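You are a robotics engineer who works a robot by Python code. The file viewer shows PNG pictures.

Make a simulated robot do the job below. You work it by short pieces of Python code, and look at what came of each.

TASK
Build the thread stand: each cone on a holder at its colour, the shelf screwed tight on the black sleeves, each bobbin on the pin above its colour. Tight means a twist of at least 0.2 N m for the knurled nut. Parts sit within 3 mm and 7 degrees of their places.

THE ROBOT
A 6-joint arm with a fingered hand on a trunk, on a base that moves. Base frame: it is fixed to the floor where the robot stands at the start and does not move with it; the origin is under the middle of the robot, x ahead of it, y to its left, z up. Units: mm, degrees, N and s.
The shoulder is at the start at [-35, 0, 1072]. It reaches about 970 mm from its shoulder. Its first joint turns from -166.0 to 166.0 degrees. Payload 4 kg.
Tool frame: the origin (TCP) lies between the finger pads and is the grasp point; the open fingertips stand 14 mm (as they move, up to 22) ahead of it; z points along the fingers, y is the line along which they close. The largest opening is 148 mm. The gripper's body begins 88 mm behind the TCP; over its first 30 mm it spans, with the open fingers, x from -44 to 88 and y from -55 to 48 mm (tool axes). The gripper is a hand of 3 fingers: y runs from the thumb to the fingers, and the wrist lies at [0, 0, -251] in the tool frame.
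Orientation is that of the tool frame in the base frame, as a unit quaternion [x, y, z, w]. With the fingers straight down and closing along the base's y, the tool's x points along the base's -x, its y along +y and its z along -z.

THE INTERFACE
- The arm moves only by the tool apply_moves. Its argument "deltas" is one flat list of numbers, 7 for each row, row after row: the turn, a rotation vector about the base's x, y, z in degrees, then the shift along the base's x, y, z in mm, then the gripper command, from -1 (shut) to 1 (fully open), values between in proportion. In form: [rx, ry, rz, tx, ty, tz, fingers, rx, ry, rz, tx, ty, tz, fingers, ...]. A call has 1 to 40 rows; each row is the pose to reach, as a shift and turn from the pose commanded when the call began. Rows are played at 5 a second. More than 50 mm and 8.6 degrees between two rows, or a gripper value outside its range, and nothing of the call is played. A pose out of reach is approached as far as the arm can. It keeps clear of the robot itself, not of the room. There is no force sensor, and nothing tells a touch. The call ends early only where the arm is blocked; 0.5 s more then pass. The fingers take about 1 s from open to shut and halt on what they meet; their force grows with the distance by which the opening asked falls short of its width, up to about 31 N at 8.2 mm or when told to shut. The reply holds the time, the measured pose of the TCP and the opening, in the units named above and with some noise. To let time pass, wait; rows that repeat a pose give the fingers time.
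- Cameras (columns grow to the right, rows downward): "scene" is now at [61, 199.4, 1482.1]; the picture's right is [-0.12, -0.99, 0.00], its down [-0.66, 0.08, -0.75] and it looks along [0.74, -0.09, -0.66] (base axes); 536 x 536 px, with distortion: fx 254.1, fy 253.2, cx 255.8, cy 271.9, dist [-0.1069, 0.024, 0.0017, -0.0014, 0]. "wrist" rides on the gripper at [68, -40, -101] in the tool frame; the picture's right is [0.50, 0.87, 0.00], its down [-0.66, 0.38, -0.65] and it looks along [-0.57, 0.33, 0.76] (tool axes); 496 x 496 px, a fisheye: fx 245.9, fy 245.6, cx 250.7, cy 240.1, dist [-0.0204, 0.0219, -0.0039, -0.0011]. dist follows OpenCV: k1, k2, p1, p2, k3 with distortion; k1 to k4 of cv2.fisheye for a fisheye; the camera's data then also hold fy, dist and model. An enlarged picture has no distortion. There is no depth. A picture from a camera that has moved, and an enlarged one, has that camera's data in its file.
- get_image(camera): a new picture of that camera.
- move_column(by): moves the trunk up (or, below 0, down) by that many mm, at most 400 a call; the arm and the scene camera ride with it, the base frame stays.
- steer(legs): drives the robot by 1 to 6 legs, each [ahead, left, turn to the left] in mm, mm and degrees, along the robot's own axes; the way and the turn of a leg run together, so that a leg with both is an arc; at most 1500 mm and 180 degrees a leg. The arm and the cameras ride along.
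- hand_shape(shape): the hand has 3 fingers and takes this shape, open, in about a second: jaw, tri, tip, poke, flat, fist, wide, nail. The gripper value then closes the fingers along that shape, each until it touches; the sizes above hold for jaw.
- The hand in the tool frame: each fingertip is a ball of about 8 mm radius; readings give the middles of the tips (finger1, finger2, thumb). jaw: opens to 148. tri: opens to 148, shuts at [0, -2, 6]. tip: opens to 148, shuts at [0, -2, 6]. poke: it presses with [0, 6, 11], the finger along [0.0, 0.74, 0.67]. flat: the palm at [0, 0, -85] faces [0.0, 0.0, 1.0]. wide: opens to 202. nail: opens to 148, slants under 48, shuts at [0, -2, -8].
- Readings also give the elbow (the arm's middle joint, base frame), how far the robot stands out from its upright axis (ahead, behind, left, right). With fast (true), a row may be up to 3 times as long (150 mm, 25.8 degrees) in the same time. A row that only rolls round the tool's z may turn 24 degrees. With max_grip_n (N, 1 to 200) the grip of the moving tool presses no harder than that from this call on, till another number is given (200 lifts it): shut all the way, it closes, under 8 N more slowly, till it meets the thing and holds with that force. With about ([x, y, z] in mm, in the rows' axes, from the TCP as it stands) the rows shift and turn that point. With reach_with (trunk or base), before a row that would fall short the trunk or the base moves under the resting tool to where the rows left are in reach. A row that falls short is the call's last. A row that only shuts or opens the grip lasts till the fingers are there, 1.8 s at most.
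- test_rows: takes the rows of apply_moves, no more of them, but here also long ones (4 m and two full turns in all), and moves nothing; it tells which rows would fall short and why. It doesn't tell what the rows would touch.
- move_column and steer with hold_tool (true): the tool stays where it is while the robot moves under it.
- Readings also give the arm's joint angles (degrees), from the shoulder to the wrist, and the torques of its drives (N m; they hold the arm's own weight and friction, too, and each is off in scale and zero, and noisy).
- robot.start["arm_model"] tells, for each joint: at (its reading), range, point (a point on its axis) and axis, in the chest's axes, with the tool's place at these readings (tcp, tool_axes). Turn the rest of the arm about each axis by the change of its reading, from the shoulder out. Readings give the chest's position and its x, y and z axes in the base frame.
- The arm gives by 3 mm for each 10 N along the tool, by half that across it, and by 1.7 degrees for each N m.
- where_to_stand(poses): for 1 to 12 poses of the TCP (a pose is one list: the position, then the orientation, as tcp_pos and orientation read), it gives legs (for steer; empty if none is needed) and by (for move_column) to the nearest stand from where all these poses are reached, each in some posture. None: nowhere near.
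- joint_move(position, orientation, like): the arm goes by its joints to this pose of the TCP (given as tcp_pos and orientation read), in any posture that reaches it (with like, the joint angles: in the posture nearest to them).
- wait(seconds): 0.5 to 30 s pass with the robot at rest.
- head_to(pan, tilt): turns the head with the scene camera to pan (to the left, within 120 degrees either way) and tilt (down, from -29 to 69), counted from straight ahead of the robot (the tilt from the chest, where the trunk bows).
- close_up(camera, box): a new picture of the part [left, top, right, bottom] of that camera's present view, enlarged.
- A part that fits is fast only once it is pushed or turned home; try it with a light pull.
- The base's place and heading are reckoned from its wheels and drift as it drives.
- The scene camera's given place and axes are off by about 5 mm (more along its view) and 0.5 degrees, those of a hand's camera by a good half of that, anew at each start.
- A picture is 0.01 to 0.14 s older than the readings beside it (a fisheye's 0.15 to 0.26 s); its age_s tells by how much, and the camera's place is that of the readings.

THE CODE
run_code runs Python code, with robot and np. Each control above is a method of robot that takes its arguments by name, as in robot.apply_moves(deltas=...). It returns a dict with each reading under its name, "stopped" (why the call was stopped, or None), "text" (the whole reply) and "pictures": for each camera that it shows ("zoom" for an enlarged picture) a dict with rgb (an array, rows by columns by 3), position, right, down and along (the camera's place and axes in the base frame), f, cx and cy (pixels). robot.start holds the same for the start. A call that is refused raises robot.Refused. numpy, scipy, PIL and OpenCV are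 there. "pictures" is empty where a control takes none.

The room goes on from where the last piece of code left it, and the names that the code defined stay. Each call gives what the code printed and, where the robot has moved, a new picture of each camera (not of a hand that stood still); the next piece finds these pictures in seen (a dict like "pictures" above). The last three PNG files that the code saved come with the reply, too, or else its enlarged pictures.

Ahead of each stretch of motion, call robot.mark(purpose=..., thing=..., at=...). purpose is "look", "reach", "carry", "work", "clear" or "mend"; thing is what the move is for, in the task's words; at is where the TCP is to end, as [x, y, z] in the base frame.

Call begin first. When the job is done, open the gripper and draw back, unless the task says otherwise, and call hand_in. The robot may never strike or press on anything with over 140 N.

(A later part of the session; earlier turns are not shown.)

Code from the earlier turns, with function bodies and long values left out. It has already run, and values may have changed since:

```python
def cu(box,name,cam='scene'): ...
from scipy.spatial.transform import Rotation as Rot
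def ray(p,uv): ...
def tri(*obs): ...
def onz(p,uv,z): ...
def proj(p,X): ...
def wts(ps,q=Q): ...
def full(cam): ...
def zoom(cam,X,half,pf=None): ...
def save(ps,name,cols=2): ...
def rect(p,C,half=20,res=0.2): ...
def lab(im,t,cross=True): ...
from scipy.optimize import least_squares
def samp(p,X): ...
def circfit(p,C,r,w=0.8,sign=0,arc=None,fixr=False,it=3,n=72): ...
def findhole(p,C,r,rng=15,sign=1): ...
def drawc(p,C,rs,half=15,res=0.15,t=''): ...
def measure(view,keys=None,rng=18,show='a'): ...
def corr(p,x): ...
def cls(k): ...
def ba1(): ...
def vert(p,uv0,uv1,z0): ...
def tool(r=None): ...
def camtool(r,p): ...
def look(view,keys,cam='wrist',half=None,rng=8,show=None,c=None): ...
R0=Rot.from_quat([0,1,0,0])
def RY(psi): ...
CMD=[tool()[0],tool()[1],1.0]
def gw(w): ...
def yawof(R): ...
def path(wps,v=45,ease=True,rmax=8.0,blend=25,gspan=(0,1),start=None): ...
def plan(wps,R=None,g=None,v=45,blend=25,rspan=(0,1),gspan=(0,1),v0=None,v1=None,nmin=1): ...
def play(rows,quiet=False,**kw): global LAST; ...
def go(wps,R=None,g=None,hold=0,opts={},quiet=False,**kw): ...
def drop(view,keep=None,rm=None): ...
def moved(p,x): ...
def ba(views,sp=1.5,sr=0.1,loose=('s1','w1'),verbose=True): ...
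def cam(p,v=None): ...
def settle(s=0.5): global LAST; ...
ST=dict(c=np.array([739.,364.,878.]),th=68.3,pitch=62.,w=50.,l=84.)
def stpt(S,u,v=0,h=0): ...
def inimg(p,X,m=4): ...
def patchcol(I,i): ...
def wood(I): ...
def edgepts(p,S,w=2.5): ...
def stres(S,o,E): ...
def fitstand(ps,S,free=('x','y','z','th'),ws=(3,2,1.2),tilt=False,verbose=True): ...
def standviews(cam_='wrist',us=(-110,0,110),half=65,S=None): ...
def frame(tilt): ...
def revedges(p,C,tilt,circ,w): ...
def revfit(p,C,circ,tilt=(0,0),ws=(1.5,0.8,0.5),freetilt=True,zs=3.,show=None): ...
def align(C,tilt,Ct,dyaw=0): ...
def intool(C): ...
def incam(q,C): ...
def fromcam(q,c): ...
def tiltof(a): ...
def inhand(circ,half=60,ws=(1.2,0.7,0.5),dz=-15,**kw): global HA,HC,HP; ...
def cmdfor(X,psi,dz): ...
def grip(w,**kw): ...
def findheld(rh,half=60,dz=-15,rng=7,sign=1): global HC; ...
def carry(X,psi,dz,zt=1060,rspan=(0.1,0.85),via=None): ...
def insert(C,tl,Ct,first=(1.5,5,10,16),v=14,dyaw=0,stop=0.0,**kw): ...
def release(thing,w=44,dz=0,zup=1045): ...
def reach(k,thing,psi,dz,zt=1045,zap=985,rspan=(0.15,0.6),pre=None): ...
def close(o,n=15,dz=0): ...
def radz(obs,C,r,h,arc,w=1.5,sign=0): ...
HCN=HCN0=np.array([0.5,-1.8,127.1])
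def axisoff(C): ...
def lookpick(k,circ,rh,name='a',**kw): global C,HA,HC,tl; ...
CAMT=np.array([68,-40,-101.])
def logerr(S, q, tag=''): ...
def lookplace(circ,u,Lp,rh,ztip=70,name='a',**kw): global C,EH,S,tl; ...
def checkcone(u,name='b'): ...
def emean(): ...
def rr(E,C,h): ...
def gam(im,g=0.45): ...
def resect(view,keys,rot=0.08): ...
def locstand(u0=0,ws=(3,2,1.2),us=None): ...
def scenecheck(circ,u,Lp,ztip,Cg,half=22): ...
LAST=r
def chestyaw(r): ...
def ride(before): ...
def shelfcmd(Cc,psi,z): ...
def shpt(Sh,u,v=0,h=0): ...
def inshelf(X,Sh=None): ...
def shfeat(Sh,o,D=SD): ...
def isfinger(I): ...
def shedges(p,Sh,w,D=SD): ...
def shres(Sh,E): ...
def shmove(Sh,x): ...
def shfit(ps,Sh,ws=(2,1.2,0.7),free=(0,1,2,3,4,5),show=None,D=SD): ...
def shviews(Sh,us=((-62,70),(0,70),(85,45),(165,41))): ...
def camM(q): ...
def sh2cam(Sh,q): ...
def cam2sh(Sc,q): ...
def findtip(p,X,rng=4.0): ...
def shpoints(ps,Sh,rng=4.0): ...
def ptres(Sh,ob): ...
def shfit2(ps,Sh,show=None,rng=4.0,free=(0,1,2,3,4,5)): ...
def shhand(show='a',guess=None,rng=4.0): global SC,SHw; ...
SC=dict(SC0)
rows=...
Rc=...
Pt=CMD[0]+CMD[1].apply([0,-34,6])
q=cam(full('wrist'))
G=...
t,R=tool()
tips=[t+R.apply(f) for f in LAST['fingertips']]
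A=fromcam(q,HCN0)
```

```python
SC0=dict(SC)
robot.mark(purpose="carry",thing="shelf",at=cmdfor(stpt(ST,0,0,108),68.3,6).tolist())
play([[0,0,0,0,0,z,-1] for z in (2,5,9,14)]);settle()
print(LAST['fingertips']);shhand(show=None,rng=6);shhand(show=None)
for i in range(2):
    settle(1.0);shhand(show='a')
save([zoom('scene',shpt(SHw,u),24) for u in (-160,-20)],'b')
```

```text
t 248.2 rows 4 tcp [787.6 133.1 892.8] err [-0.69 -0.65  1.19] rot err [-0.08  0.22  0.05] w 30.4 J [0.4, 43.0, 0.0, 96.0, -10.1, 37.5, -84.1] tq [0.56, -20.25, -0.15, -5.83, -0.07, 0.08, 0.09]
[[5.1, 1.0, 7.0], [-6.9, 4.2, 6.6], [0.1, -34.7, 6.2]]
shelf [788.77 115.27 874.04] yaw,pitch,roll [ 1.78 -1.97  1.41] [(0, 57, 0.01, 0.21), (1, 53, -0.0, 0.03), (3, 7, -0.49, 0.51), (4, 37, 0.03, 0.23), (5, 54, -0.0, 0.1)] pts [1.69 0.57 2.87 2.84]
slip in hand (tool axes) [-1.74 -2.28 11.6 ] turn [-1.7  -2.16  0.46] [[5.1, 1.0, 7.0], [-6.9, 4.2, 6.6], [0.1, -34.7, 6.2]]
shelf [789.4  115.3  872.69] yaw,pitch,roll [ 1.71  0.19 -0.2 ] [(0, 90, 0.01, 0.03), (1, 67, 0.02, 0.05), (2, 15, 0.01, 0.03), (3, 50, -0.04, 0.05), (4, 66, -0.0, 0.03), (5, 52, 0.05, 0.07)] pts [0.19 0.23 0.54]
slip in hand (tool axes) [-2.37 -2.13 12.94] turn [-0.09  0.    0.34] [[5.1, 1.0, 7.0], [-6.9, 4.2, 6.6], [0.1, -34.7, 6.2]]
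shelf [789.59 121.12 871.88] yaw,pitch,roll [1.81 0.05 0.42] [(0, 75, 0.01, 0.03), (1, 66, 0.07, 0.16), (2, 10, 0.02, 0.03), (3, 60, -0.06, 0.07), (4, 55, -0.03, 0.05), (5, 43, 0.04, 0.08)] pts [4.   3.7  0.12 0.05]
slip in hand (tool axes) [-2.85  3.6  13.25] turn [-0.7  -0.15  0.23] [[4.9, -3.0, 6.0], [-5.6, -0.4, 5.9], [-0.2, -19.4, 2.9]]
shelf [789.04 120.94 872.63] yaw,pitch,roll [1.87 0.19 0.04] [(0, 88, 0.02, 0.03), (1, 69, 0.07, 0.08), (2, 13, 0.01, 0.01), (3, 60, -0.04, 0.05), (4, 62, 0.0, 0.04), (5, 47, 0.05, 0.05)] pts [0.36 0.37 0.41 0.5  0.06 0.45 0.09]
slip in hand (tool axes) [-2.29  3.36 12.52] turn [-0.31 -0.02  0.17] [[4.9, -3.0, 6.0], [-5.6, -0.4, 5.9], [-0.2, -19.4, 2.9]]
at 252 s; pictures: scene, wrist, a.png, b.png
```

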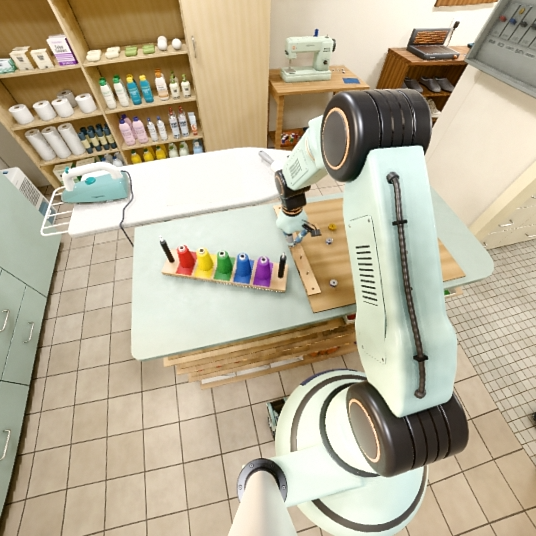

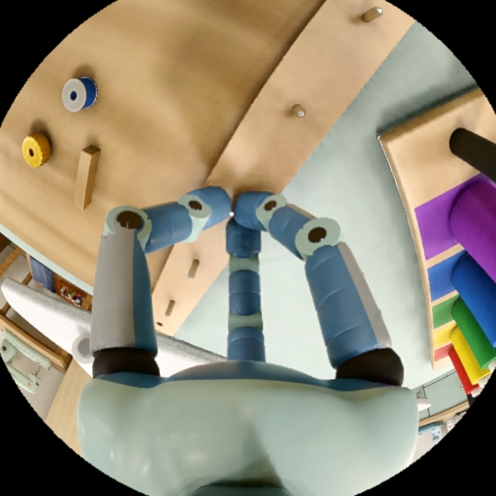

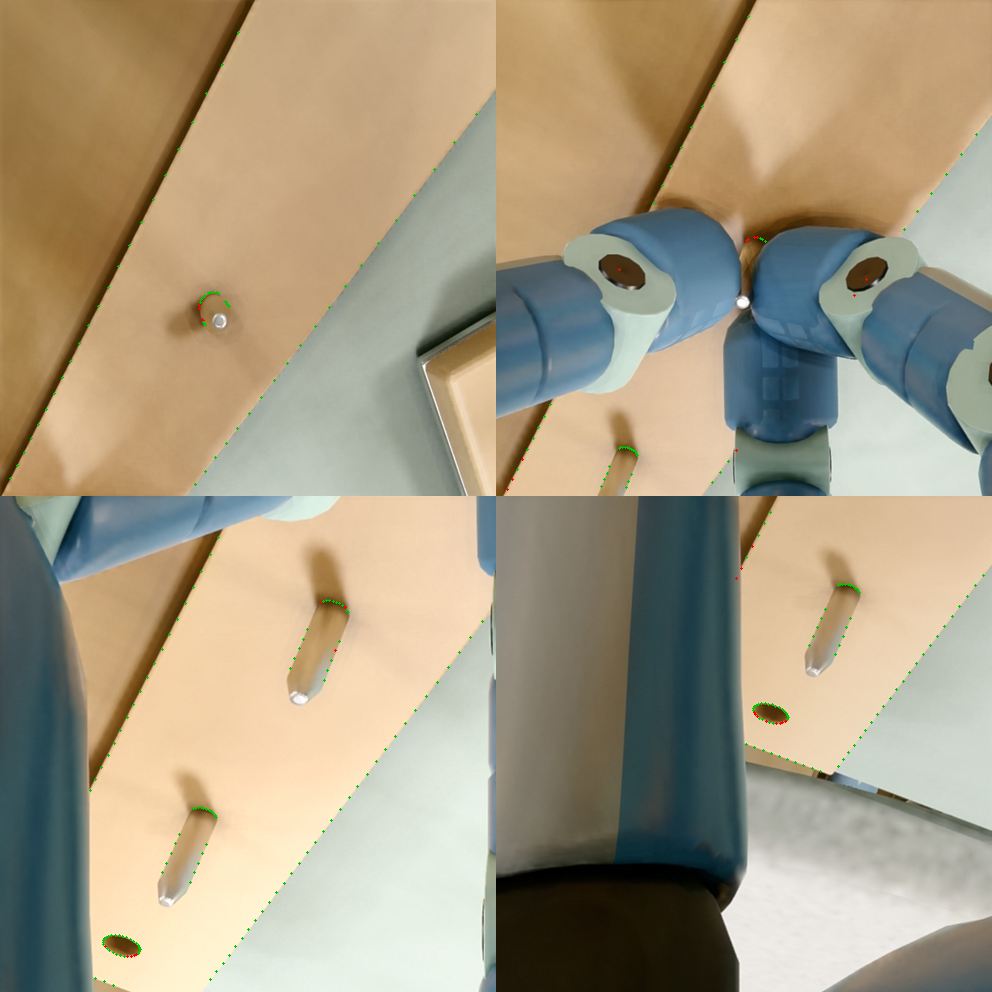

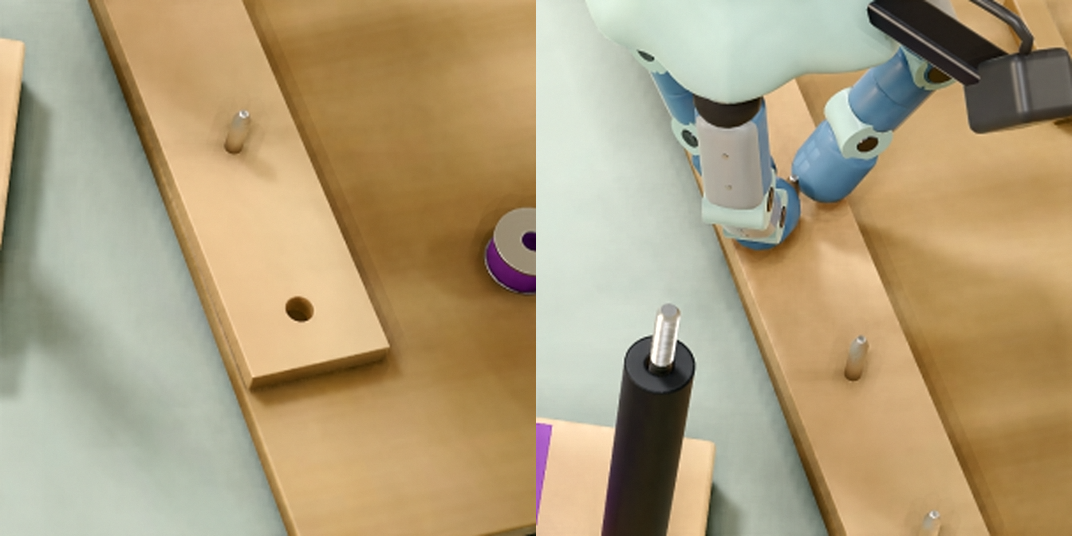

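```python
robot.mark(purpose="mend",thing="shelf",at=[788.0,119.0,889.5])
grip(30);settle()
shhand(show=None);q=cam(full('wrist'));t,R=tool()
A=fromcam(q,HCN0);At=R.inv().apply(A-t);print('axis point in tool',At,'shelf',R.inv().apply(SHw['c']-A))
ysh=Rot.from_matrix(SHw['R']).as_euler('ZYX',degrees=True)[0]
Rn=RY(ysh)
# place of the TCP at which the pin lies on the grasp axis, tips on the top
tn=SHw['c']-Rn.apply(At+[0.5,-0.5,22.3])
d=tn-t;print(d)
go([CMD[0]+d],Rn,nmin=3);settle()
q=cam(full('wrist'));shhand(guess=dict(c=SHw['c'],R=SHw['R']),show=None);shhand();t,R=tool()
print('shelf from axis',R.inv().apply(SHw['c']-fromcam(q,HCN0)),LAST['joint torques'])
```

```text
t 253.1 rows 1 tcp [787.6 133.3 892.7] err [-0.69 -0.45  1.09] rot err [-0.31  0.34  0.16] w 31.1 J [0.4, 43.0, 0.0, 96.0, -10.1, 37.5, -84.1] tq [0.86, -20.75, -0.05, -5.58, -0.04, 0.01, 0.03]
shelf [789.02 120.91 872.74] yaw,pitch,roll [ 1.87  0.19 -0.07] [(0, 91, 0.01, 0.03), (1, 69, 0.07, 0.08), (2, 13, 0.01, 0.03), (3, 60, -0.04, 0.06), (4, 66, 0.0, 0.03), (5, 57, 0.05, 0.06)] pts [0.24 0.35 0.35 0.43 0.09 0.43 0.11]
slip in hand (tool axes) [-2.18  3.33 12.41] turn [-0.22 -0.02  0.18] [[20.3, 10.9, 6.4], [-19.7, 11.5, 6.2], [0.5, -22.4, 6.2]]
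axis point in tool [-2.87  1.41 -4.67] shelf [  1.9  -11.66  25.83]
[ -1.02 -13.38  -2.33]
t 254.5 rows 3 tcp [786.9 120.9 891.4] err [-0.37  0.53  2.12] rot err [-0.23 -0.12  0.42] w 30.9 J [4.5, 43.1, 0.0, 96.0, 0.2, 36.8, -96.4] tq [1.65, -18.91, -0.27, -5.3, -0.05, -0.02, 0.05]
shelf [790.07 121.31 873.08] yaw,pitch,roll [ 1.77  0.06 -0.11] [(0, 86, -0.0, 0.02), (1, 86, -0.0, 0.02), (2, 21, 0.01, 0.03), (3, 60, -0.06, 0.06), (4, 66, -0.03, 0.06), (5, 59, 0.05, 0.05)] pts [0.3  0.54 0.23 0.32 0.11 0.29 0.11]
slip in hand (tool axes) [-3.39 13.67  9.31] turn [5.87 0.36 0.29] [[20.3, 10.9, 6.4], [-19.9, 11.5, 6.7], [0.5, -22.4, 6.2]]
shelf [790.08 121.32 873.09] yaw,pitch,roll [ 1.77  0.06 -0.12] [(0, 87, -0.0, 0.02), (1, 84, -0.0, 0.03), (2, 26, -0.01, 0.03), (3, 60, -0.04, 0.06), (4, 64, -0.02, 0.05), (5, 60, 0.05, 0.05)] pts [0.24 0.7  0.18 0.38 0.05 0.31 0.1 ]
slip in hand (tool axes) [-3.4  13.68  9.31] turn [5.87 0.36 0.29] [[20.3, 10.9, 6.4], [-19.9, 11.5, 6.7], [0.5, -22.4, 6.2]]
shelf from axis [ 0.69 -1.26 22.78] [1.26, -19.57, -0.06, -5.1, -0.12, 0.05, 0.06]
at 255 s; pictures: scene, wrist, a.png
```

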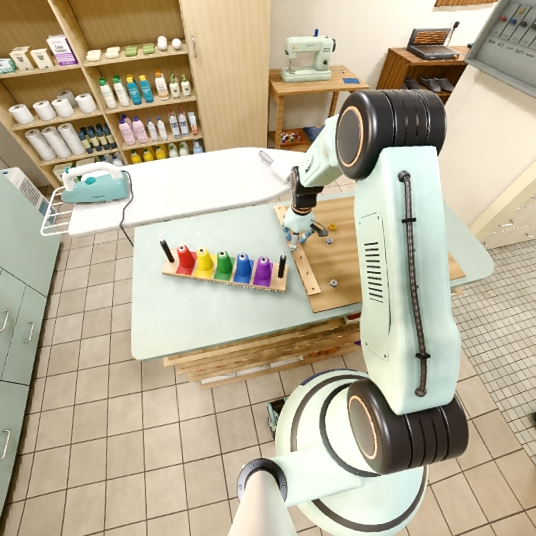

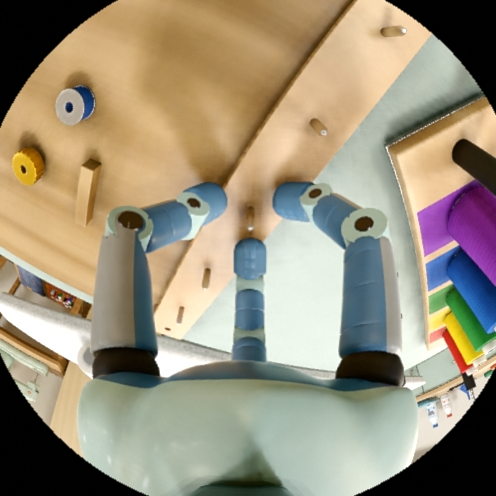

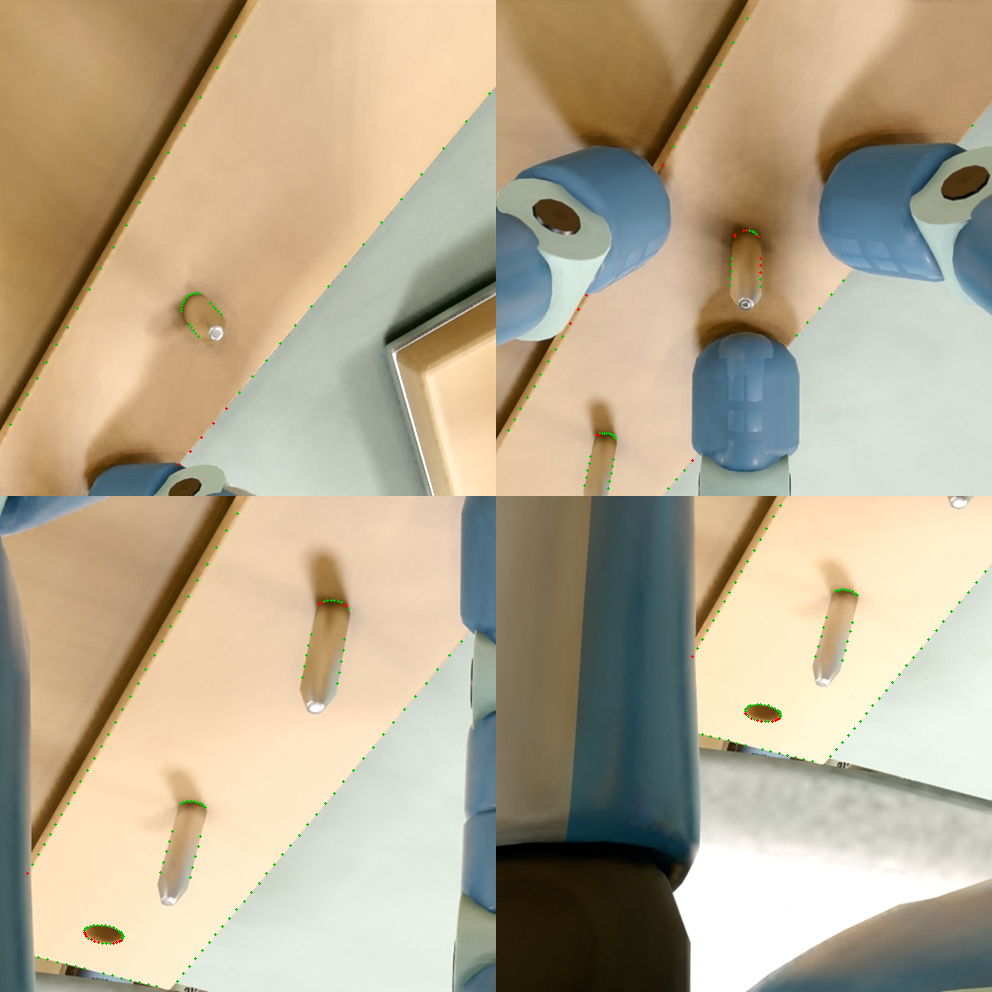

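```python
robot.mark(purpose="reach",thing="shelf",at=[float(x) for x in CMD[0]])
grip(0,max_grip_n=26);print(LAST['fingertips'])
for i in range(3):
    settle(0.7);print(LAST['fingertips'],LAST['width'],LAST['joint torques'],LAST['tcp_pos'])
shhand(show=None);shhand();t,R=tool();q=cam(full('wrist'))
print('shelf from axis',R.inv().apply(SHw['c']-fromcam(q,HCN0)))
```

```text
t 256.1 rows 1 tcp [786.8 120.6 891.4] err [-0.47  0.23  2.12] rot err [-0.23 -0.12  0.42] w 7.2 J [4.5, 43.1, 0.0, 96.0, 0.2, 36.8, -96.4] tq [1.14, -19.41, -0.03, -4.98, -0.12, 0.01, 0.05]
[[10.3, 6.1, 5.9], [-9.4, 6.5, 5.7], [0.5, -9.4, 5.8]]
[[8.2, 5.3, 5.2], [-6.4, 1.7, 4.2], [0.3, -6.7, 4.8]] 1.9 [0.49, -19.86, -0.14, -5.44, 0.08, 0.12, 0.1] [786.5, 121.1, 890.7]
[[-3.7, 4.9, -0.2], [-7.8, -2.5, 2.9], [0.2, -3.2, 3.8]] 1.1 [0.91, -21.05, -0.11, -5.58, 0.03, -0.01, 0.06] [786.4, 121.5, 890.6]
[[-3.7, 4.9, -0.2], [-7.8, -2.5, 2.9], [0.2, -3.2, 3.8]] 1.1 [0.84, -20.64, -0.06, -5.56, 0.02, 0.0, 0.06] [786.5, 121.5, 890.6]
shelf [787.84 116.51 879.6 ] yaw,pitch,roll [4.95 4.25 1.95] [(0, 45, 0.01, 0.24), (1, 20, -0.05, 0.33), (3, 47, 0.01, 0.13), (4, 42, -0.04, 0.17), (5, 45, -0.04, 0.31)] pts [0.89 0.53 0.19 0.11]
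slip in hand (tool axes) [-1.11  8.38  1.74] turn [ 3.8   4.31 -3.07] [[-3.7, 4.9, -0.2], [-7.8, -2.5, 2.9], [0.2, -3.2, 3.8]]
shelf [785.99 117.68 881.42] yaw,pitch,roll [4.67 5.32 3.87] [(0, 39, -0.1, 0.19), (1, 23, 0.13, 0.27), (2, 2, 0.07, 0.07), (3, 41, -0.03, 0.16), (4, 36, -0.03, 0.16), (5, 47, -0.04, 0.41)] pts [0.07 3.   0.03 1.18 0.56]
slip in hand (tool axes) [ 0.7   9.6  -0.09] turn [ 1.89  5.43 -2.75] [[-3.7, 4.9, -0.2], [-7.8, -2.5, 2.9], [0.2, -3.2, 3.8]]
shelf from axis [ 4.76 -5.34 13.39]
at 258 s; pictures: scene, wrist, a.png
```

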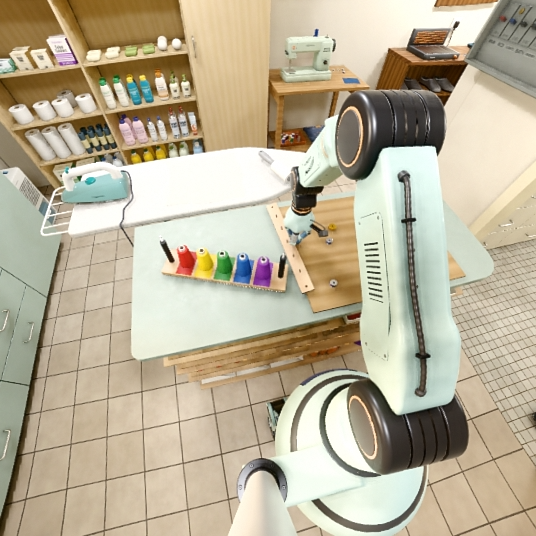

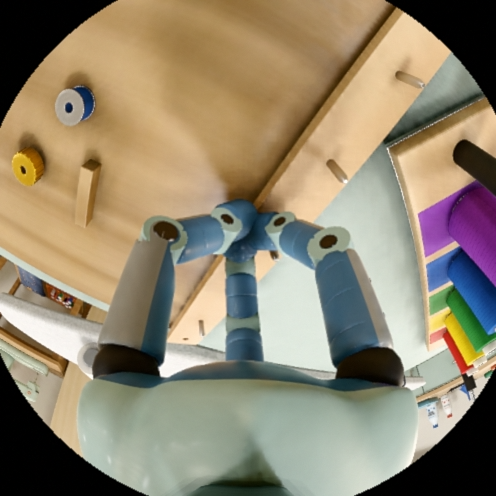

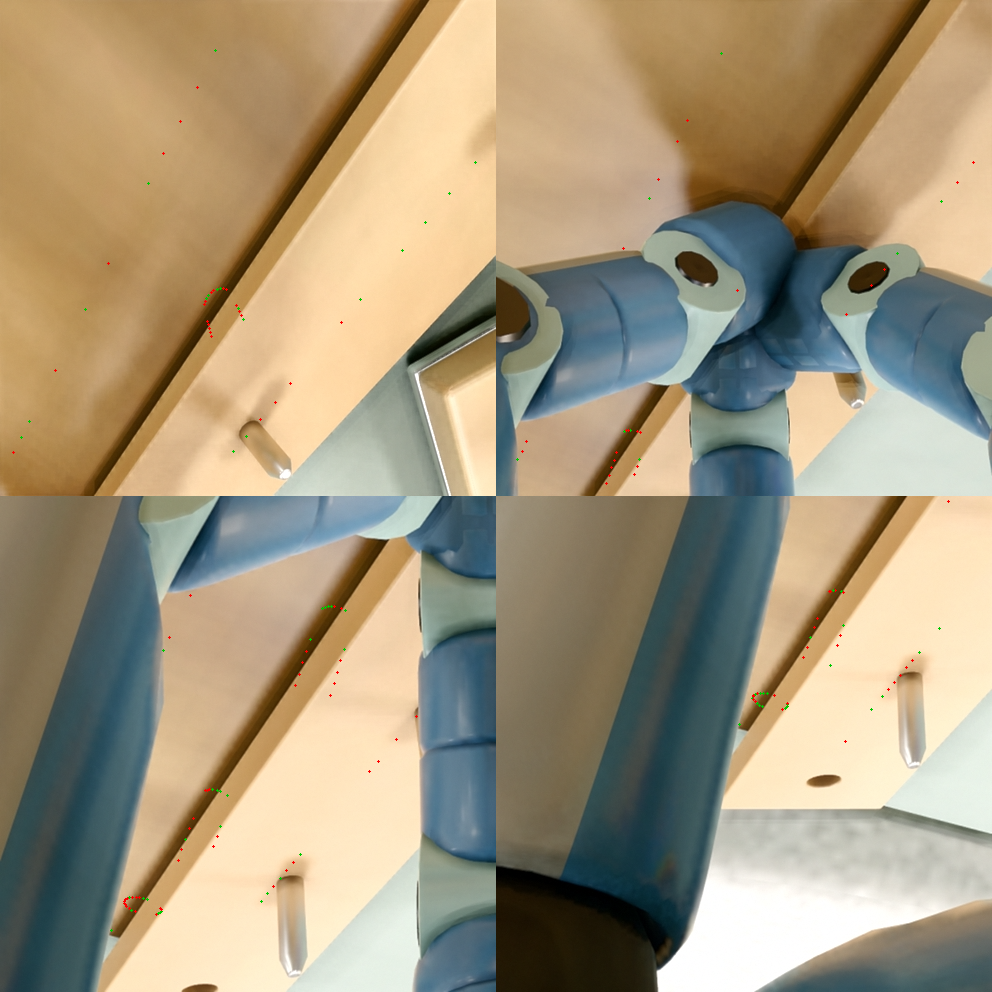

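```python
sf=full('scene')
SZ=[zoom('scene',X,26,sf) for X in ((620,140,870),(740,150,870),(950,145,870))]
save(SZ,'a',3)
pf=full('wrist');WZ=[zoom('wrist',X,h,pf) for X,h in (((700,145,872),70),((790,140,872),70),((900,145,872),50))]
save(WZ,'b',3)
```

```text
at 258 s; pictures: a.png, b.png
```

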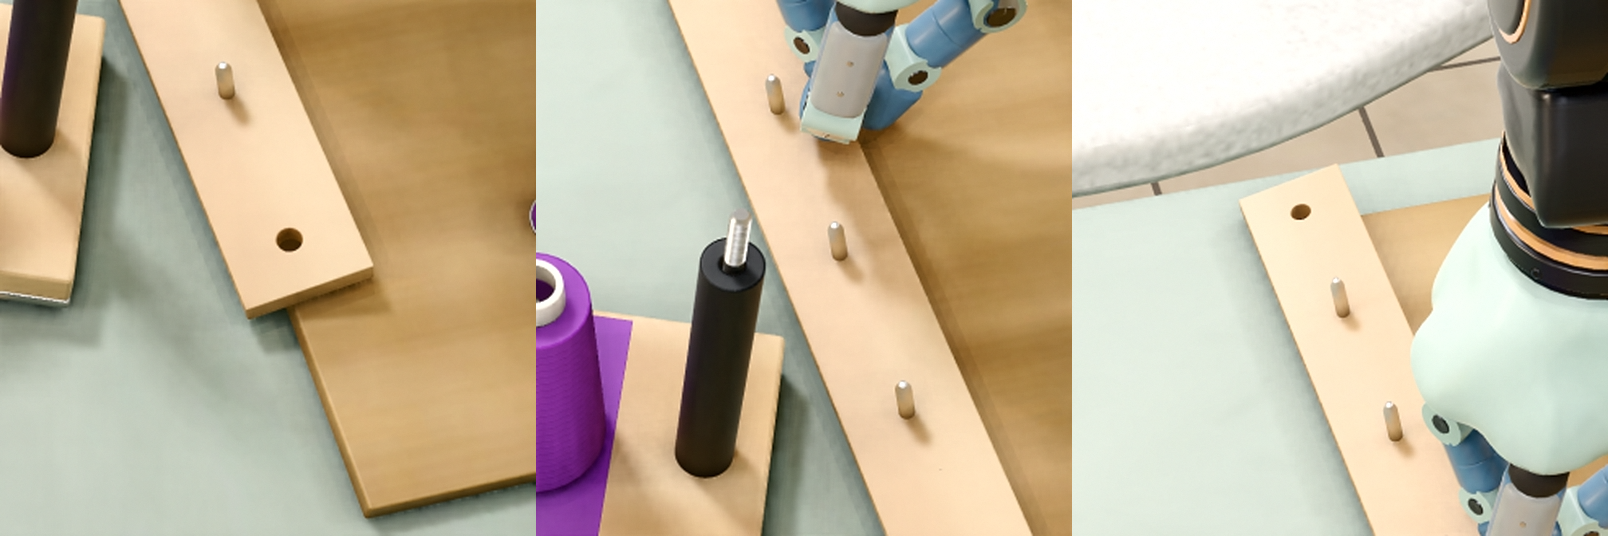

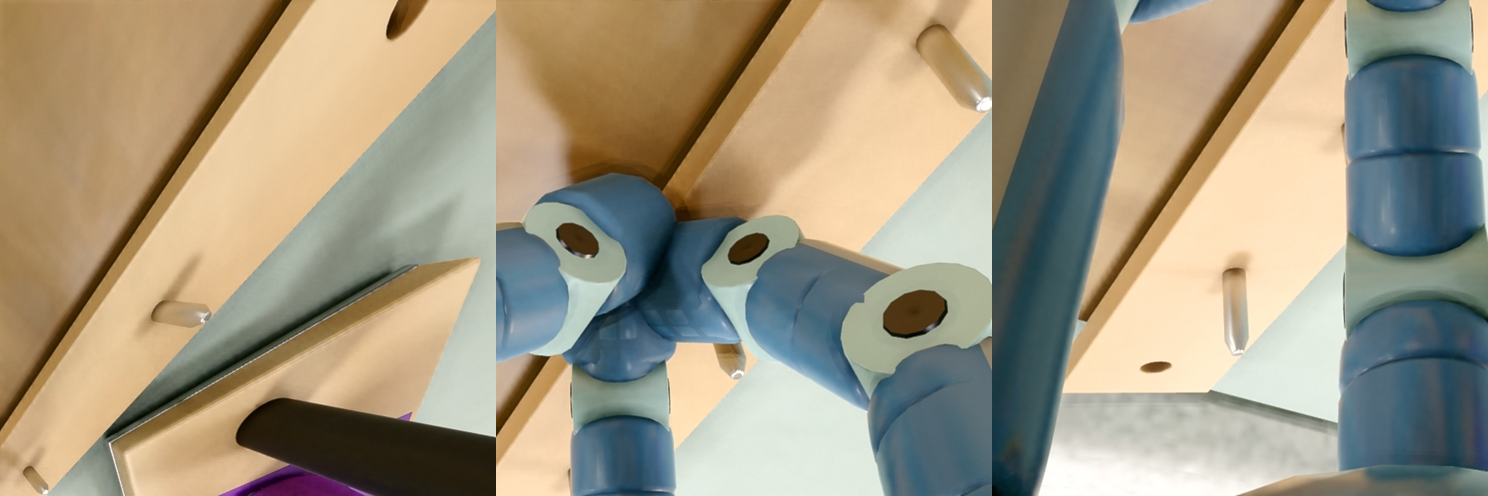

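```python
sz=[cam(p,'s4') for p in SZ];wz=[cam(p) for p in WZ]
pts=[(sz[0],(289,239),(-178,0,0)),(sz[2],(228,212),(178,0,0)),(sz[0],(224,65),(-124,0,17.7)),(sz[0],(226,92),(-124,0,0)),(sz[0],(248,308),(-195,19.9,0)),(sz[0],(373,266),(-195,-19.9,0)),
(sz[2],(169,201),(195,19.9,0)),(sz[2],(265,166),(195,-19.9,0)),(sz[1],(236,77),(0,0,17.7)),(sz[1],(300,225),(-62,0,17.7)),(sz[2],(264,281),(124,0,17.7)),(sz[2],(269,311),(124,0,0))]
ob=[(*ray(p,uv),np.array(m,float)) for p,uv,m in pts]
G=dict(c=np.array([790,143,870.]),R=Rot.from_euler('ZYX',[3,0,-15],degrees=True).as_matrix())
r=least_squares(lambda x:np.concatenate([ptres(shmove(G,x),ob),[(x[2]-3)*0.1]]),np.zeros(6));G=shmove(G,r.x);print(G['c'],Rot.from_matrix(G['R']).as_euler('ZYX',degrees=True),np.abs(r.fun).max())
G=shfit2(sz,G,show='a');Gs=G
Gw=shfit2(wz,G,show='b');Gw=shfit2(wz,Gw,show='b')
for u in (-195,0,195):
    print(u,[shpt(Gs,u,v,h) for v,h in ((20,0),(20,-8),(-20,0),(-20,-8))])
```

```text
[801.85 140.01 871.2 ] [  2.94   0.59 -12.02] 0.9779871308766701
shelf [801.28 140.42 872.24] yaw,pitch,roll [  2.93   0.53 -13.16] [(0, 123, 0.0, 0.07), (1, 88, -0.01, 0.08), (2, 36, -0.03, 0.05), (3, 60, -0.03, 0.06), (4, 66, -0.04, 0.1), (5, 60, 0.05, 0.07)] pts [0.07 0.04 0.02 0.15 0.15 0.1  0.07]
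shelf [801.91 143.7  872.1 ] yaw,pitch,roll [  2.9    0.48 -12.74] [(0, 72, -0.01, 0.02), (1, 83, 0.03, 0.04), (2, 18, 0.01, 0.04), (3, 44, -0.07, 0.1), (4, 49, -0.17, 0.17), (5, 51, 0.05, 0.06)] pts [0.44 1.   3.86 0.9 ]
shelf [801.91 143.69 872.1 ] yaw,pitch,roll [  2.9    0.47 -12.73] [(0, 72, -0.0, 0.02), (1, 83, 0.03, 0.04), (2, 18, 0.01, 0.04), (3, 44, -0.07, 0.09), (4, 49, -0.17, 0.17), (5, 51, 0.06, 0.06)] pts [0.48 0.23 3.89 0.12]
-195 [array([605.51, 149.91, 869.49]), array([605.53, 148.09, 861.71]), array([607.58, 111.01, 878.6 ]), array([607.6 , 109.19, 870.81])]
0 [array([800.25, 159.87, 867.69]), array([800.27, 158.04, 859.9 ]), array([802.32, 120.97, 876.79]), array([802.34, 119.15, 869.  ])]
195 [array([994.98, 169.83, 865.88]), array([995.  , 168.  , 858.09]), array([997.06, 130.93, 874.98]), array([997.08, 129.11, 867.2 ])]
at 258 s; pictures: a.png, b.png
```

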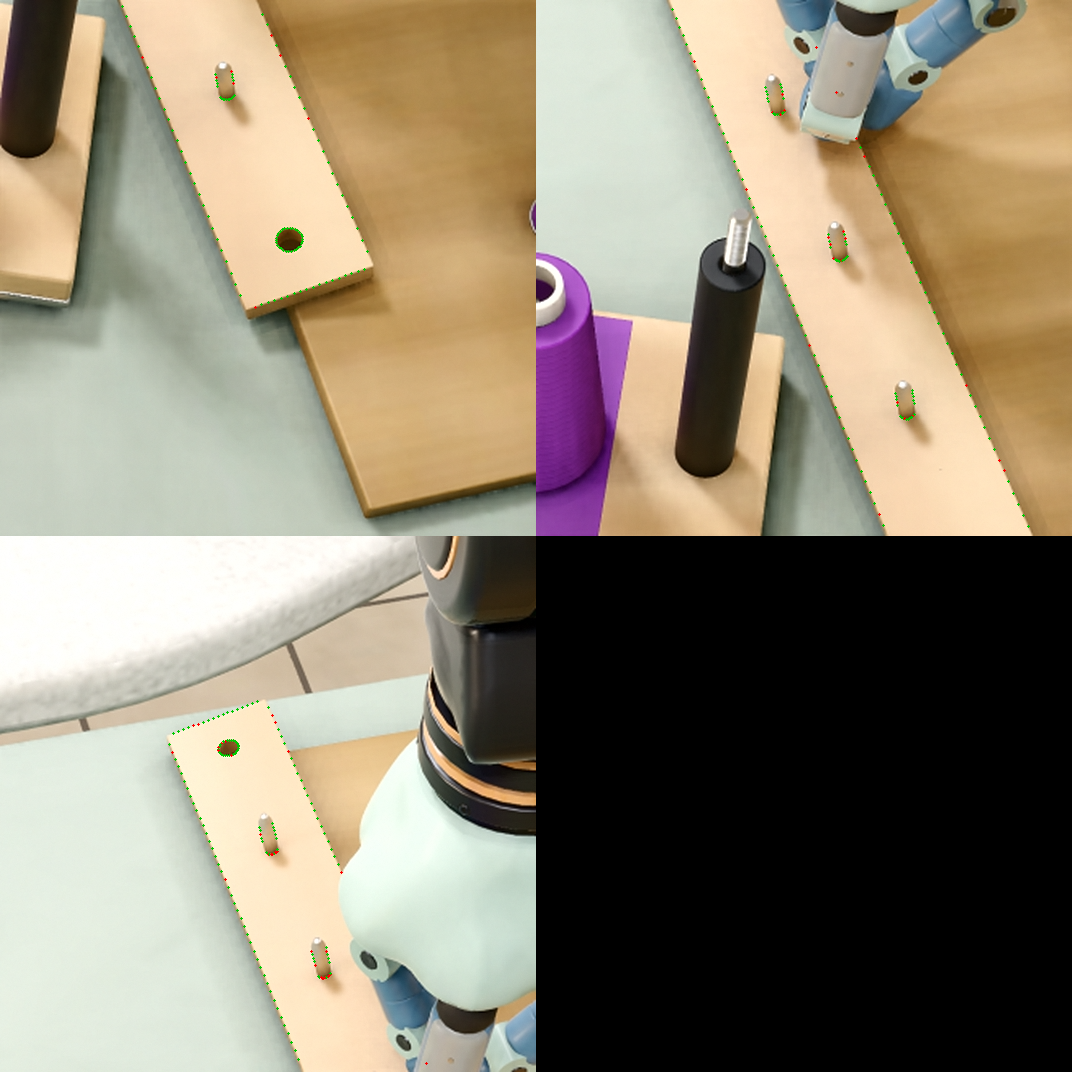

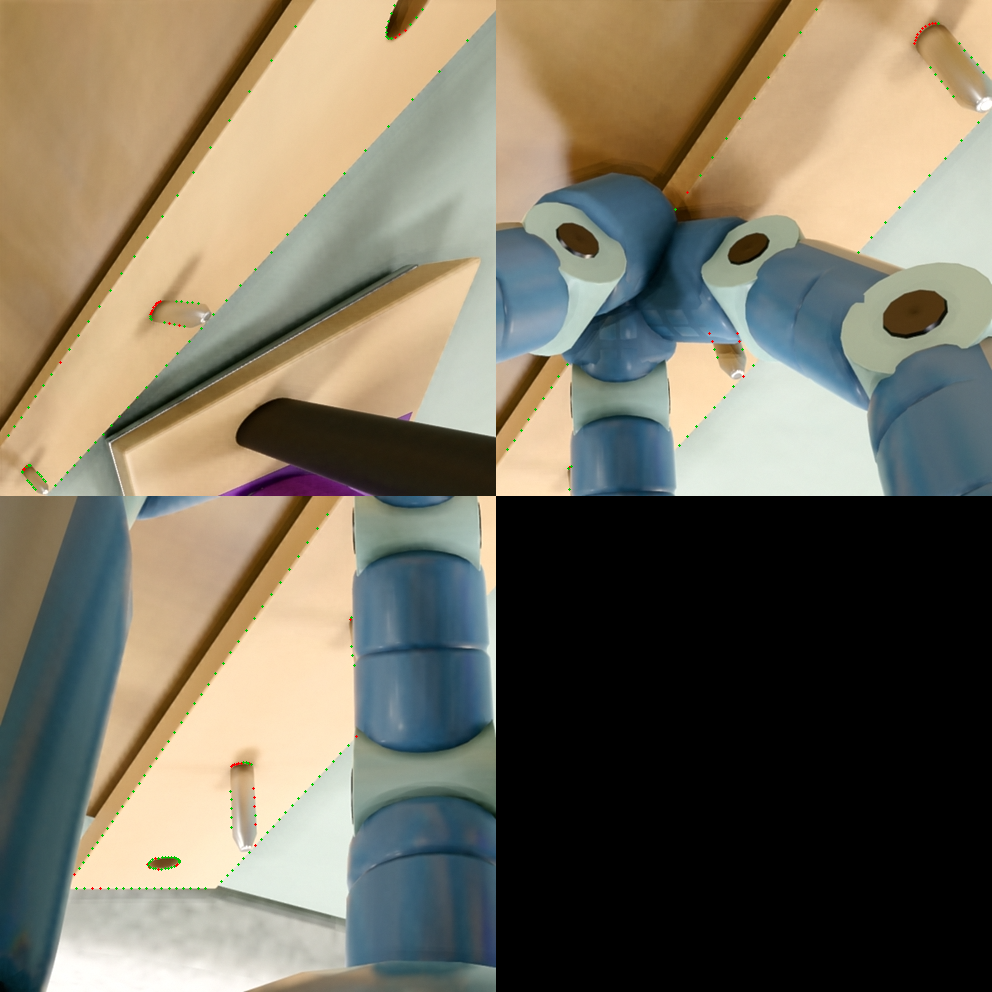

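```python
q=cam(full('wrist'));t,R=tool();A=fromcam(q,HCN0);At=R.inv().apply(A-t)
ya=np.radians(2.9);ex=np.array([np.cos(ya),np.sin(ya),0]);ey=np.array([-np.sin(ya),np.cos(ya),0])
Rn=Rot.from_rotvec(np.radians(-7.7)*ex)*RY(2.9)
An=Gw['c']*[1,1,0]+ey*(153.1-143.7)+[0,0,883.9]
d=(An-Rn.apply(At))-t;print(d)
tg=CMD[0]+d+[0,0,0.3];c=CMD[0].copy()
robot.mark(purpose="mend",thing="shelf",at=[float(x) for x in tg])
rv=(Rn*CMD[1].inv()).as_rotvec(degrees=True);D=tg-c
rows=[[0,0,0,0,-1,8,-1],[*(rv*0.15),D[0]*0.1,0,22,-1],[*(rv*0.5),D[0]*0.5,D[1]*0.45,30,gw(80)],[*(rv*0.85),D[0]*0.9,D[1]*0.9,28,gw(80)],[*rv,D[0],D[1],22,gw(80)],[*rv,D[0],D[1],15,gw(80)],[*rv,D[0],D[1],9,gw(80)]]
play(rows,max_grip_n=14);settle()
G=dict(Gw);shhand(guess=G,show=None,rng=6);shhand();t,R=tool();q=cam(full('wrist'))
def tipsvis(q,tips=None):
    t,R=tool();A=fromcam(q,HCN0);return np.array([A+R.apply([f[0],f[1],f[2]+9.2]) for f in (tips or LAST['fingertips'])])
print('tips in shelf frame',inshelf(tipsvis(q),SHw),'left to go',tg-CMD[0])
```

```text
[ 10.94  29.23 -10.63]
t 260.0 rows 7 tcp [798.  150.4 900.6] err [-0.21  0.8   2.32] rot err [-0.21 -0.15  0.1 ] w 79.3 J [-2.1, 43.3, 0.0, 94.1, -12.8, 39.2, -80.7] tq [0.75, -21.0, -0.08, -5.48, -0.11, -0.06, 0.08]
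shelf [801.27 143.71 872.88] yaw,pitch,roll [  2.91   0.63 -16.69] [(0, 114, -0.0, 0.03), (1, 112, 0.03, 0.03), (2, 35, 0.01, 0.03), (3, 60, -0.04, 0.06), (4, 66, -0.06, 0.09), (5, 60, 0.02, 0.09)] pts [0.38 0.13 0.13 0.26 0.18]
slip in hand (tool axes) [-3.76 10.46 18.81] turn [14.7   0.91 -0.1 ] [[41.4, 24.5, 6.4], [-41.1, 24.6, 5.8], [0.2, -47.9, 6.2]]
shelf [801.3  143.72 872.81] yaw,pitch,roll [  2.91   0.61 -16.67] [(0, 115, -0.01, 0.03), (1, 111, 0.03, 0.04), (2, 35, 0.03, 0.04), (3, 60, -0.05, 0.07), (4, 66, -0.05, 0.08), (5, 60, 0.04, 0.09)] pts [0.34 0.16 0.12 0.27 0.19]
slip in hand (tool axes) [-3.79 10.49 18.89] turn [14.68  0.89 -0.09] [[41.4, 24.5, 6.4], [-41.1, 24.6, 5.8], [0.2, -47.9, 6.2]]
tips in shelf frame [[-41.37  26.19  20.43]
 [ 41.11  26.02  22.1 ]
 [ -0.19 -45.49  10.15]] left to go [  0.     0.   -19.33]
at 260 s; pictures: scene, wrist, a.png
```

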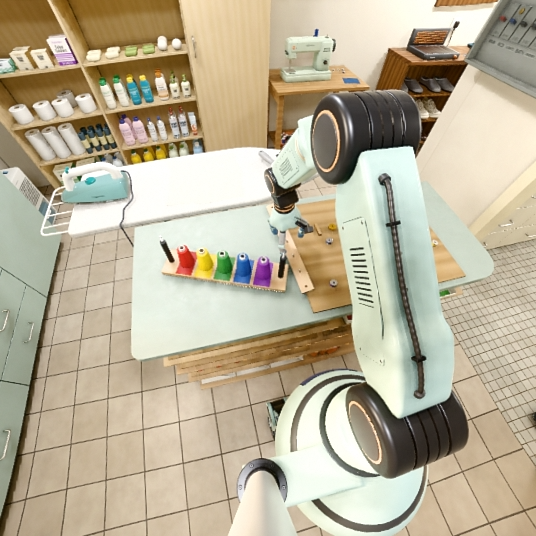

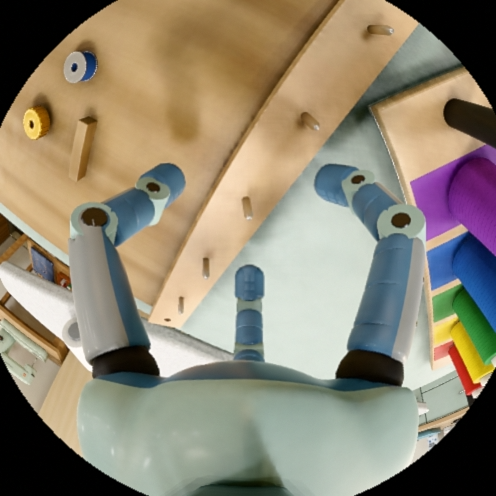

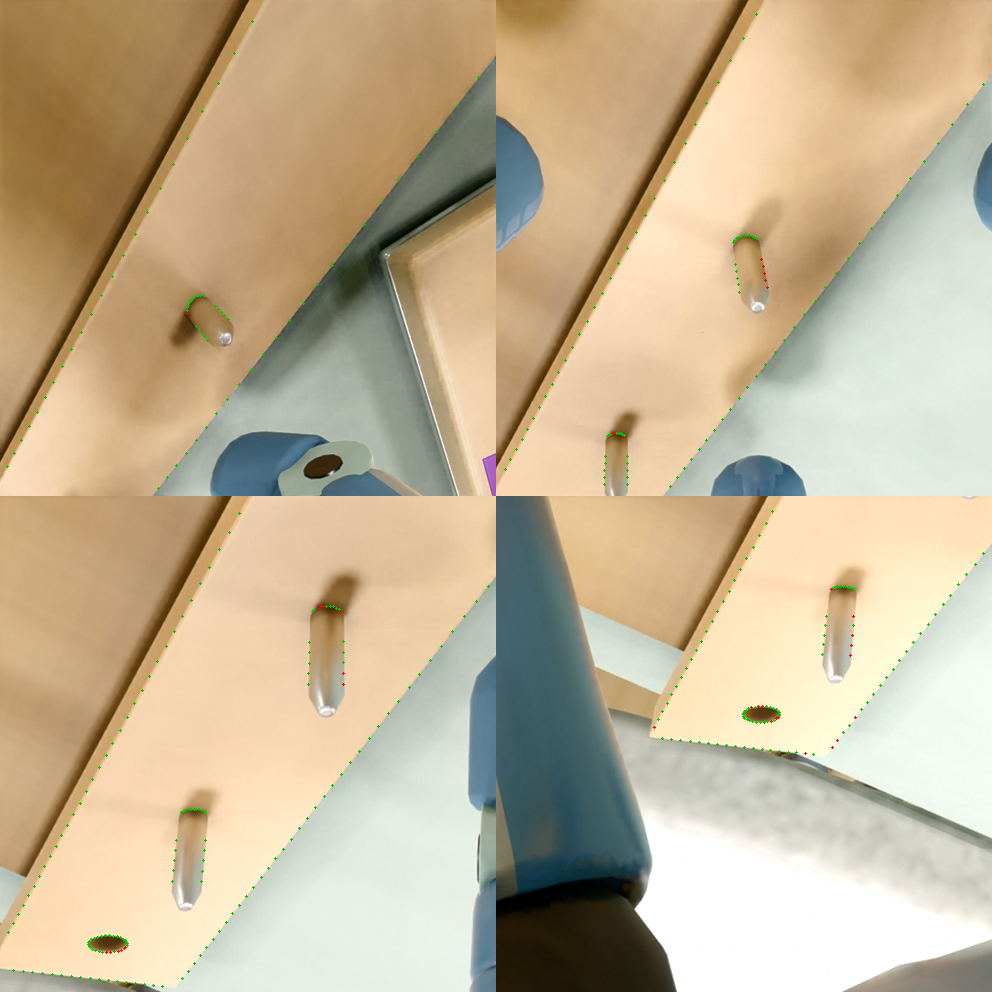

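```python
go([CMD[0]+[0,-1.8,-20.0]],v=10,v0=8,v1=6);settle()
shhand(guess=dict(SHw),show=None,rng=6);shhand();q=cam(full('wrist'));tv=tipsvis(q)
print('tips in shelf frame',inshelf(tv,SHw),'height over far-corner table',tv[:,2]-shpt(SHw,195,20,-8)[2],LAST['joint torques'])
```

```text
t 261.3 rows 3 tcp [801.1 147.5 880.9] err [ 2.89 -0.3   2.62] rot err [-0.1  -0.15  0.1 ] w 79.4 J [-1.8, 45.6, 0.0, 93.6, -13.2, 37.4, -80.4] tq [0.89, -21.66, -0.07, -5.43, -0.17, -0.03, 0.11]
shelf [800.85 144.3  872.16] yaw,pitch,roll [  2.92   0.61 -16.56] [(0, 98, -0.01, 0.03), (1, 96, 0.03, 0.04), (2, 32, 0.01, 0.04), (3, 60, -0.09, 0.09), (4, 66, -0.11, 0.13), (5, 60, 0.08, 0.1)] pts [0.18 0.09 0.22 0.21 0.22]
slip in hand (tool axes) [-3.11 10.31 -0.75] turn [14.61  0.84 -0.09] [[41.4, 24.5, 6.4], [-41.1, 24.6, 5.8], [0.2, -47.9, 6.2]]
shelf [800.83 144.28 872.26] yaw,pitch,roll [  2.92   0.64 -16.66] [(0, 99, -0.0, 0.02), (1, 96, 0.03, 0.03), (2, 32, 0.02, 0.04), (3, 60, -0.07, 0.07), (4, 66, -0.08, 0.12), (5, 58, 0.05, 0.1)] pts [0.26 0.2  0.27 0.29 0.21]
slip in hand (tool axes) [-3.08 10.28 -0.84] turn [14.71  0.87 -0.1 ] [[41.4, 24.5, 6.4], [-41.1, 24.6, 5.8], [0.2, -47.9, 6.2]]
tips in shelf frame [[-40.38  29.43   0.98]
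 [ 42.1   29.22   2.7 ]
 [  0.77 -42.25  -9.4 ]] height over far-corner table [ 8.53  9.31 18.66] [0.82, -21.17, -0.26, -5.46, -0.13, 0.05, 0.07]
at 262 s; pictures: scene, wrist, a.png
```

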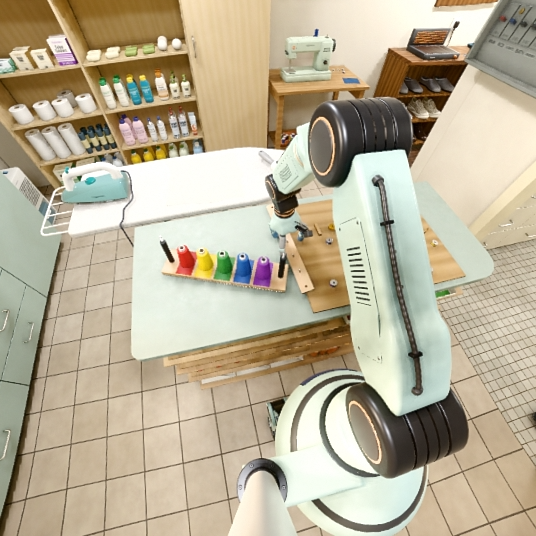

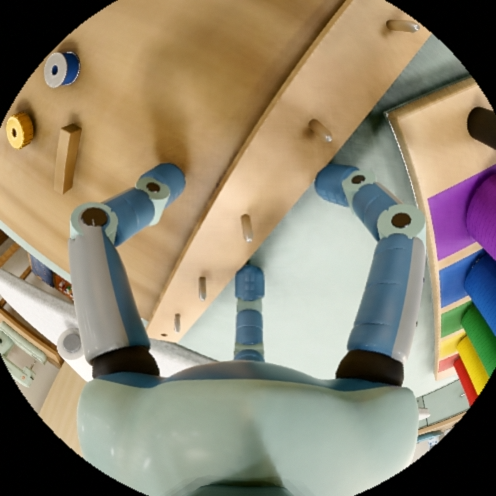

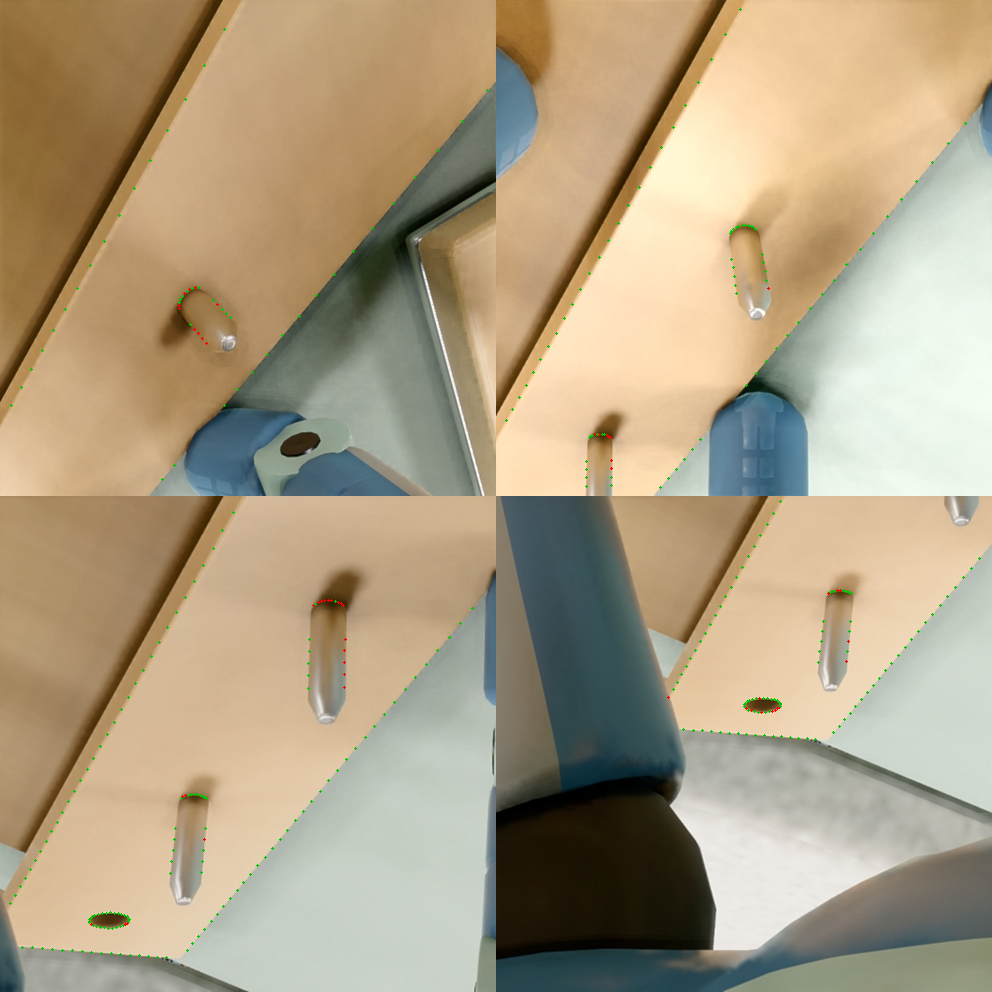

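```python
robot.mark(purpose="reach",thing="shelf",at=[float(x) for x in CMD[0]])
grip(54,max_grip_n=12);print(LAST['fingertips'])
grip(0,max_grip_n=8);print(LAST['fingertips'])
for i in range(3):
    settle(0.6);print(LAST['fingertips'],LAST['width'],LAST['joint torques'],LAST['tcp_pos'])
def shguess(roll=None):
    q=cam(full('wrist'));tv=tipsvis(q);t,R=tool();m=(tv[0]+tv[1])/2;c=(m+tv[2])/2
    Rg=R*R0.inv()
    return dict(c=c+[0,0,3.0],R=Rg.as_matrix())
G=shguess();shhand(guess=G,show=None,rng=8);shhand(show=None);shhand();q=cam(full('wrist'));tv=tipsvis(q)
print('tips in shelf frame',inshelf(tv,SHw))
```

```text
t 263.1 rows 1 tcp [799.2 147.3 880.7] err [ 0.99 -0.5   2.42] rot err [ 0.01 -0.02  0.2 ] w 49.5 J [-1.8, 45.4, 0.0, 93.6, -13.1, 37.5, -80.5] tq [1.15, -19.1, -0.22, -4.65, -0.15, 0.0, 0.05]
[[20.9, 16.1, 3.1], [-20.8, 15.6, 4.8], [0.9, -33.7, 6.4]]
t 263.8 rows 1 tcp [799.1 147.5 881. ] err [ 0.89 -0.3   2.72] rot err [ 0.01 -0.02  0.2 ] w 48.0 J [-1.8, 45.4, 0.0, 93.6, -13.1, 37.5, -80.5] tq [0.83, -18.38, -0.18, -4.76, 0.07, -0.07, 0.04]
[[23.5, 16.5, 3.7], [-21.0, 16.3, 4.3], [0.9, -33.7, 6.4]]
[[23.5, 16.5, 3.7], [-21.0, 16.3, 4.3], [0.9, -33.7, 6.4]] 48.0 [0.91, -18.07, -0.05, -4.64, -0.02, -0.1, 0.05] [799.1, 147.4, 881.1]
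[[23.5, 16.5, 3.7], [-21.0, 16.3, 4.3], [0.9, -33.7, 6.4]] 48.0 [0.9, -18.21, -0.09, -4.54, -0.03, -0.15, 0.08] [799.1, 147.4, 881.1]
[[21.6, 16.0, 4.2], [-21.0, 16.3, 4.3], [0.9, -33.7, 6.4]] 48.0 [1.02, -18.12, -0.08, -4.65, 0.0, -0.14, 0.1] [799.1, 147.4, 881.1]
shelf [801.47 140.83 873.98] yaw,pitch,roll [  2.75   0.61 -20.02] [(0, 1, 0.06, 0.06), (1, 83, 0.03, 0.1), (2, 18, 0.07, 0.07), (3, 60, -0.05, 0.06), (4, 53, -0.04, 0.07), (5, 58, 0.08, 0.12)] pts [ 0.05  0.17  0.18  0.19 14.04]
slip in hand (tool axes) [-3.82  6.93  0.03] turn [18.11  0.86  0.17] [[21.6, 16.0, 4.2], [-21.0, 16.3, 4.3], [0.9, -33.7, 6.4]]
shelf [801.49 140.35 873.74] yaw,pitch,roll [  2.88   0.72 -21.45] [(0, 99, 0.0, 0.02), (1, 81, 0.01, 0.02), (2, 18, 0.0, 0.01), (3, 39, -0.05, 0.09), (4, 64, -0.17, 0.22), (5, 59, 0.05, 0.05)] pts [0.39 0.12 0.42 1.72 1.64]
slip in hand (tool axes) [-3.81  6.48  0.33] turn [19.55  0.92  0.01] [[21.6, 16.0, 4.2], [-21.0, 16.3, 4.3], [0.9, -33.7, 6.4]]
shelf [801.49 140.36 873.64] yaw,pitch,roll [  2.88   0.73 -21.34] [(0, 99, 0.0, 0.02), (1, 82, 0.01, 0.02), (2, 7, -0.04, 0.04), (3, 36, 0.0, 0.09), (4, 66, -0.1, 0.19), (5, 58, 0.06, 0.06)] pts [0.39 0.16 0.46 1.66 1.58]
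slip in hand (tool axes) [-3.82  6.51  0.43] turn [19.43  0.93  0.01] [[21.6, 16.0, 4.2], [-21.0, 16.3, 4.3], [0.9, -33.7, 6.4]]
tips in shelf frame [[-21.45  23.7    5.98]
 [ 21.14  24.     6.45]
 [ -0.62 -24.08  -7.65]]
at 266 s; pictures: scene, wrist, a.png
```

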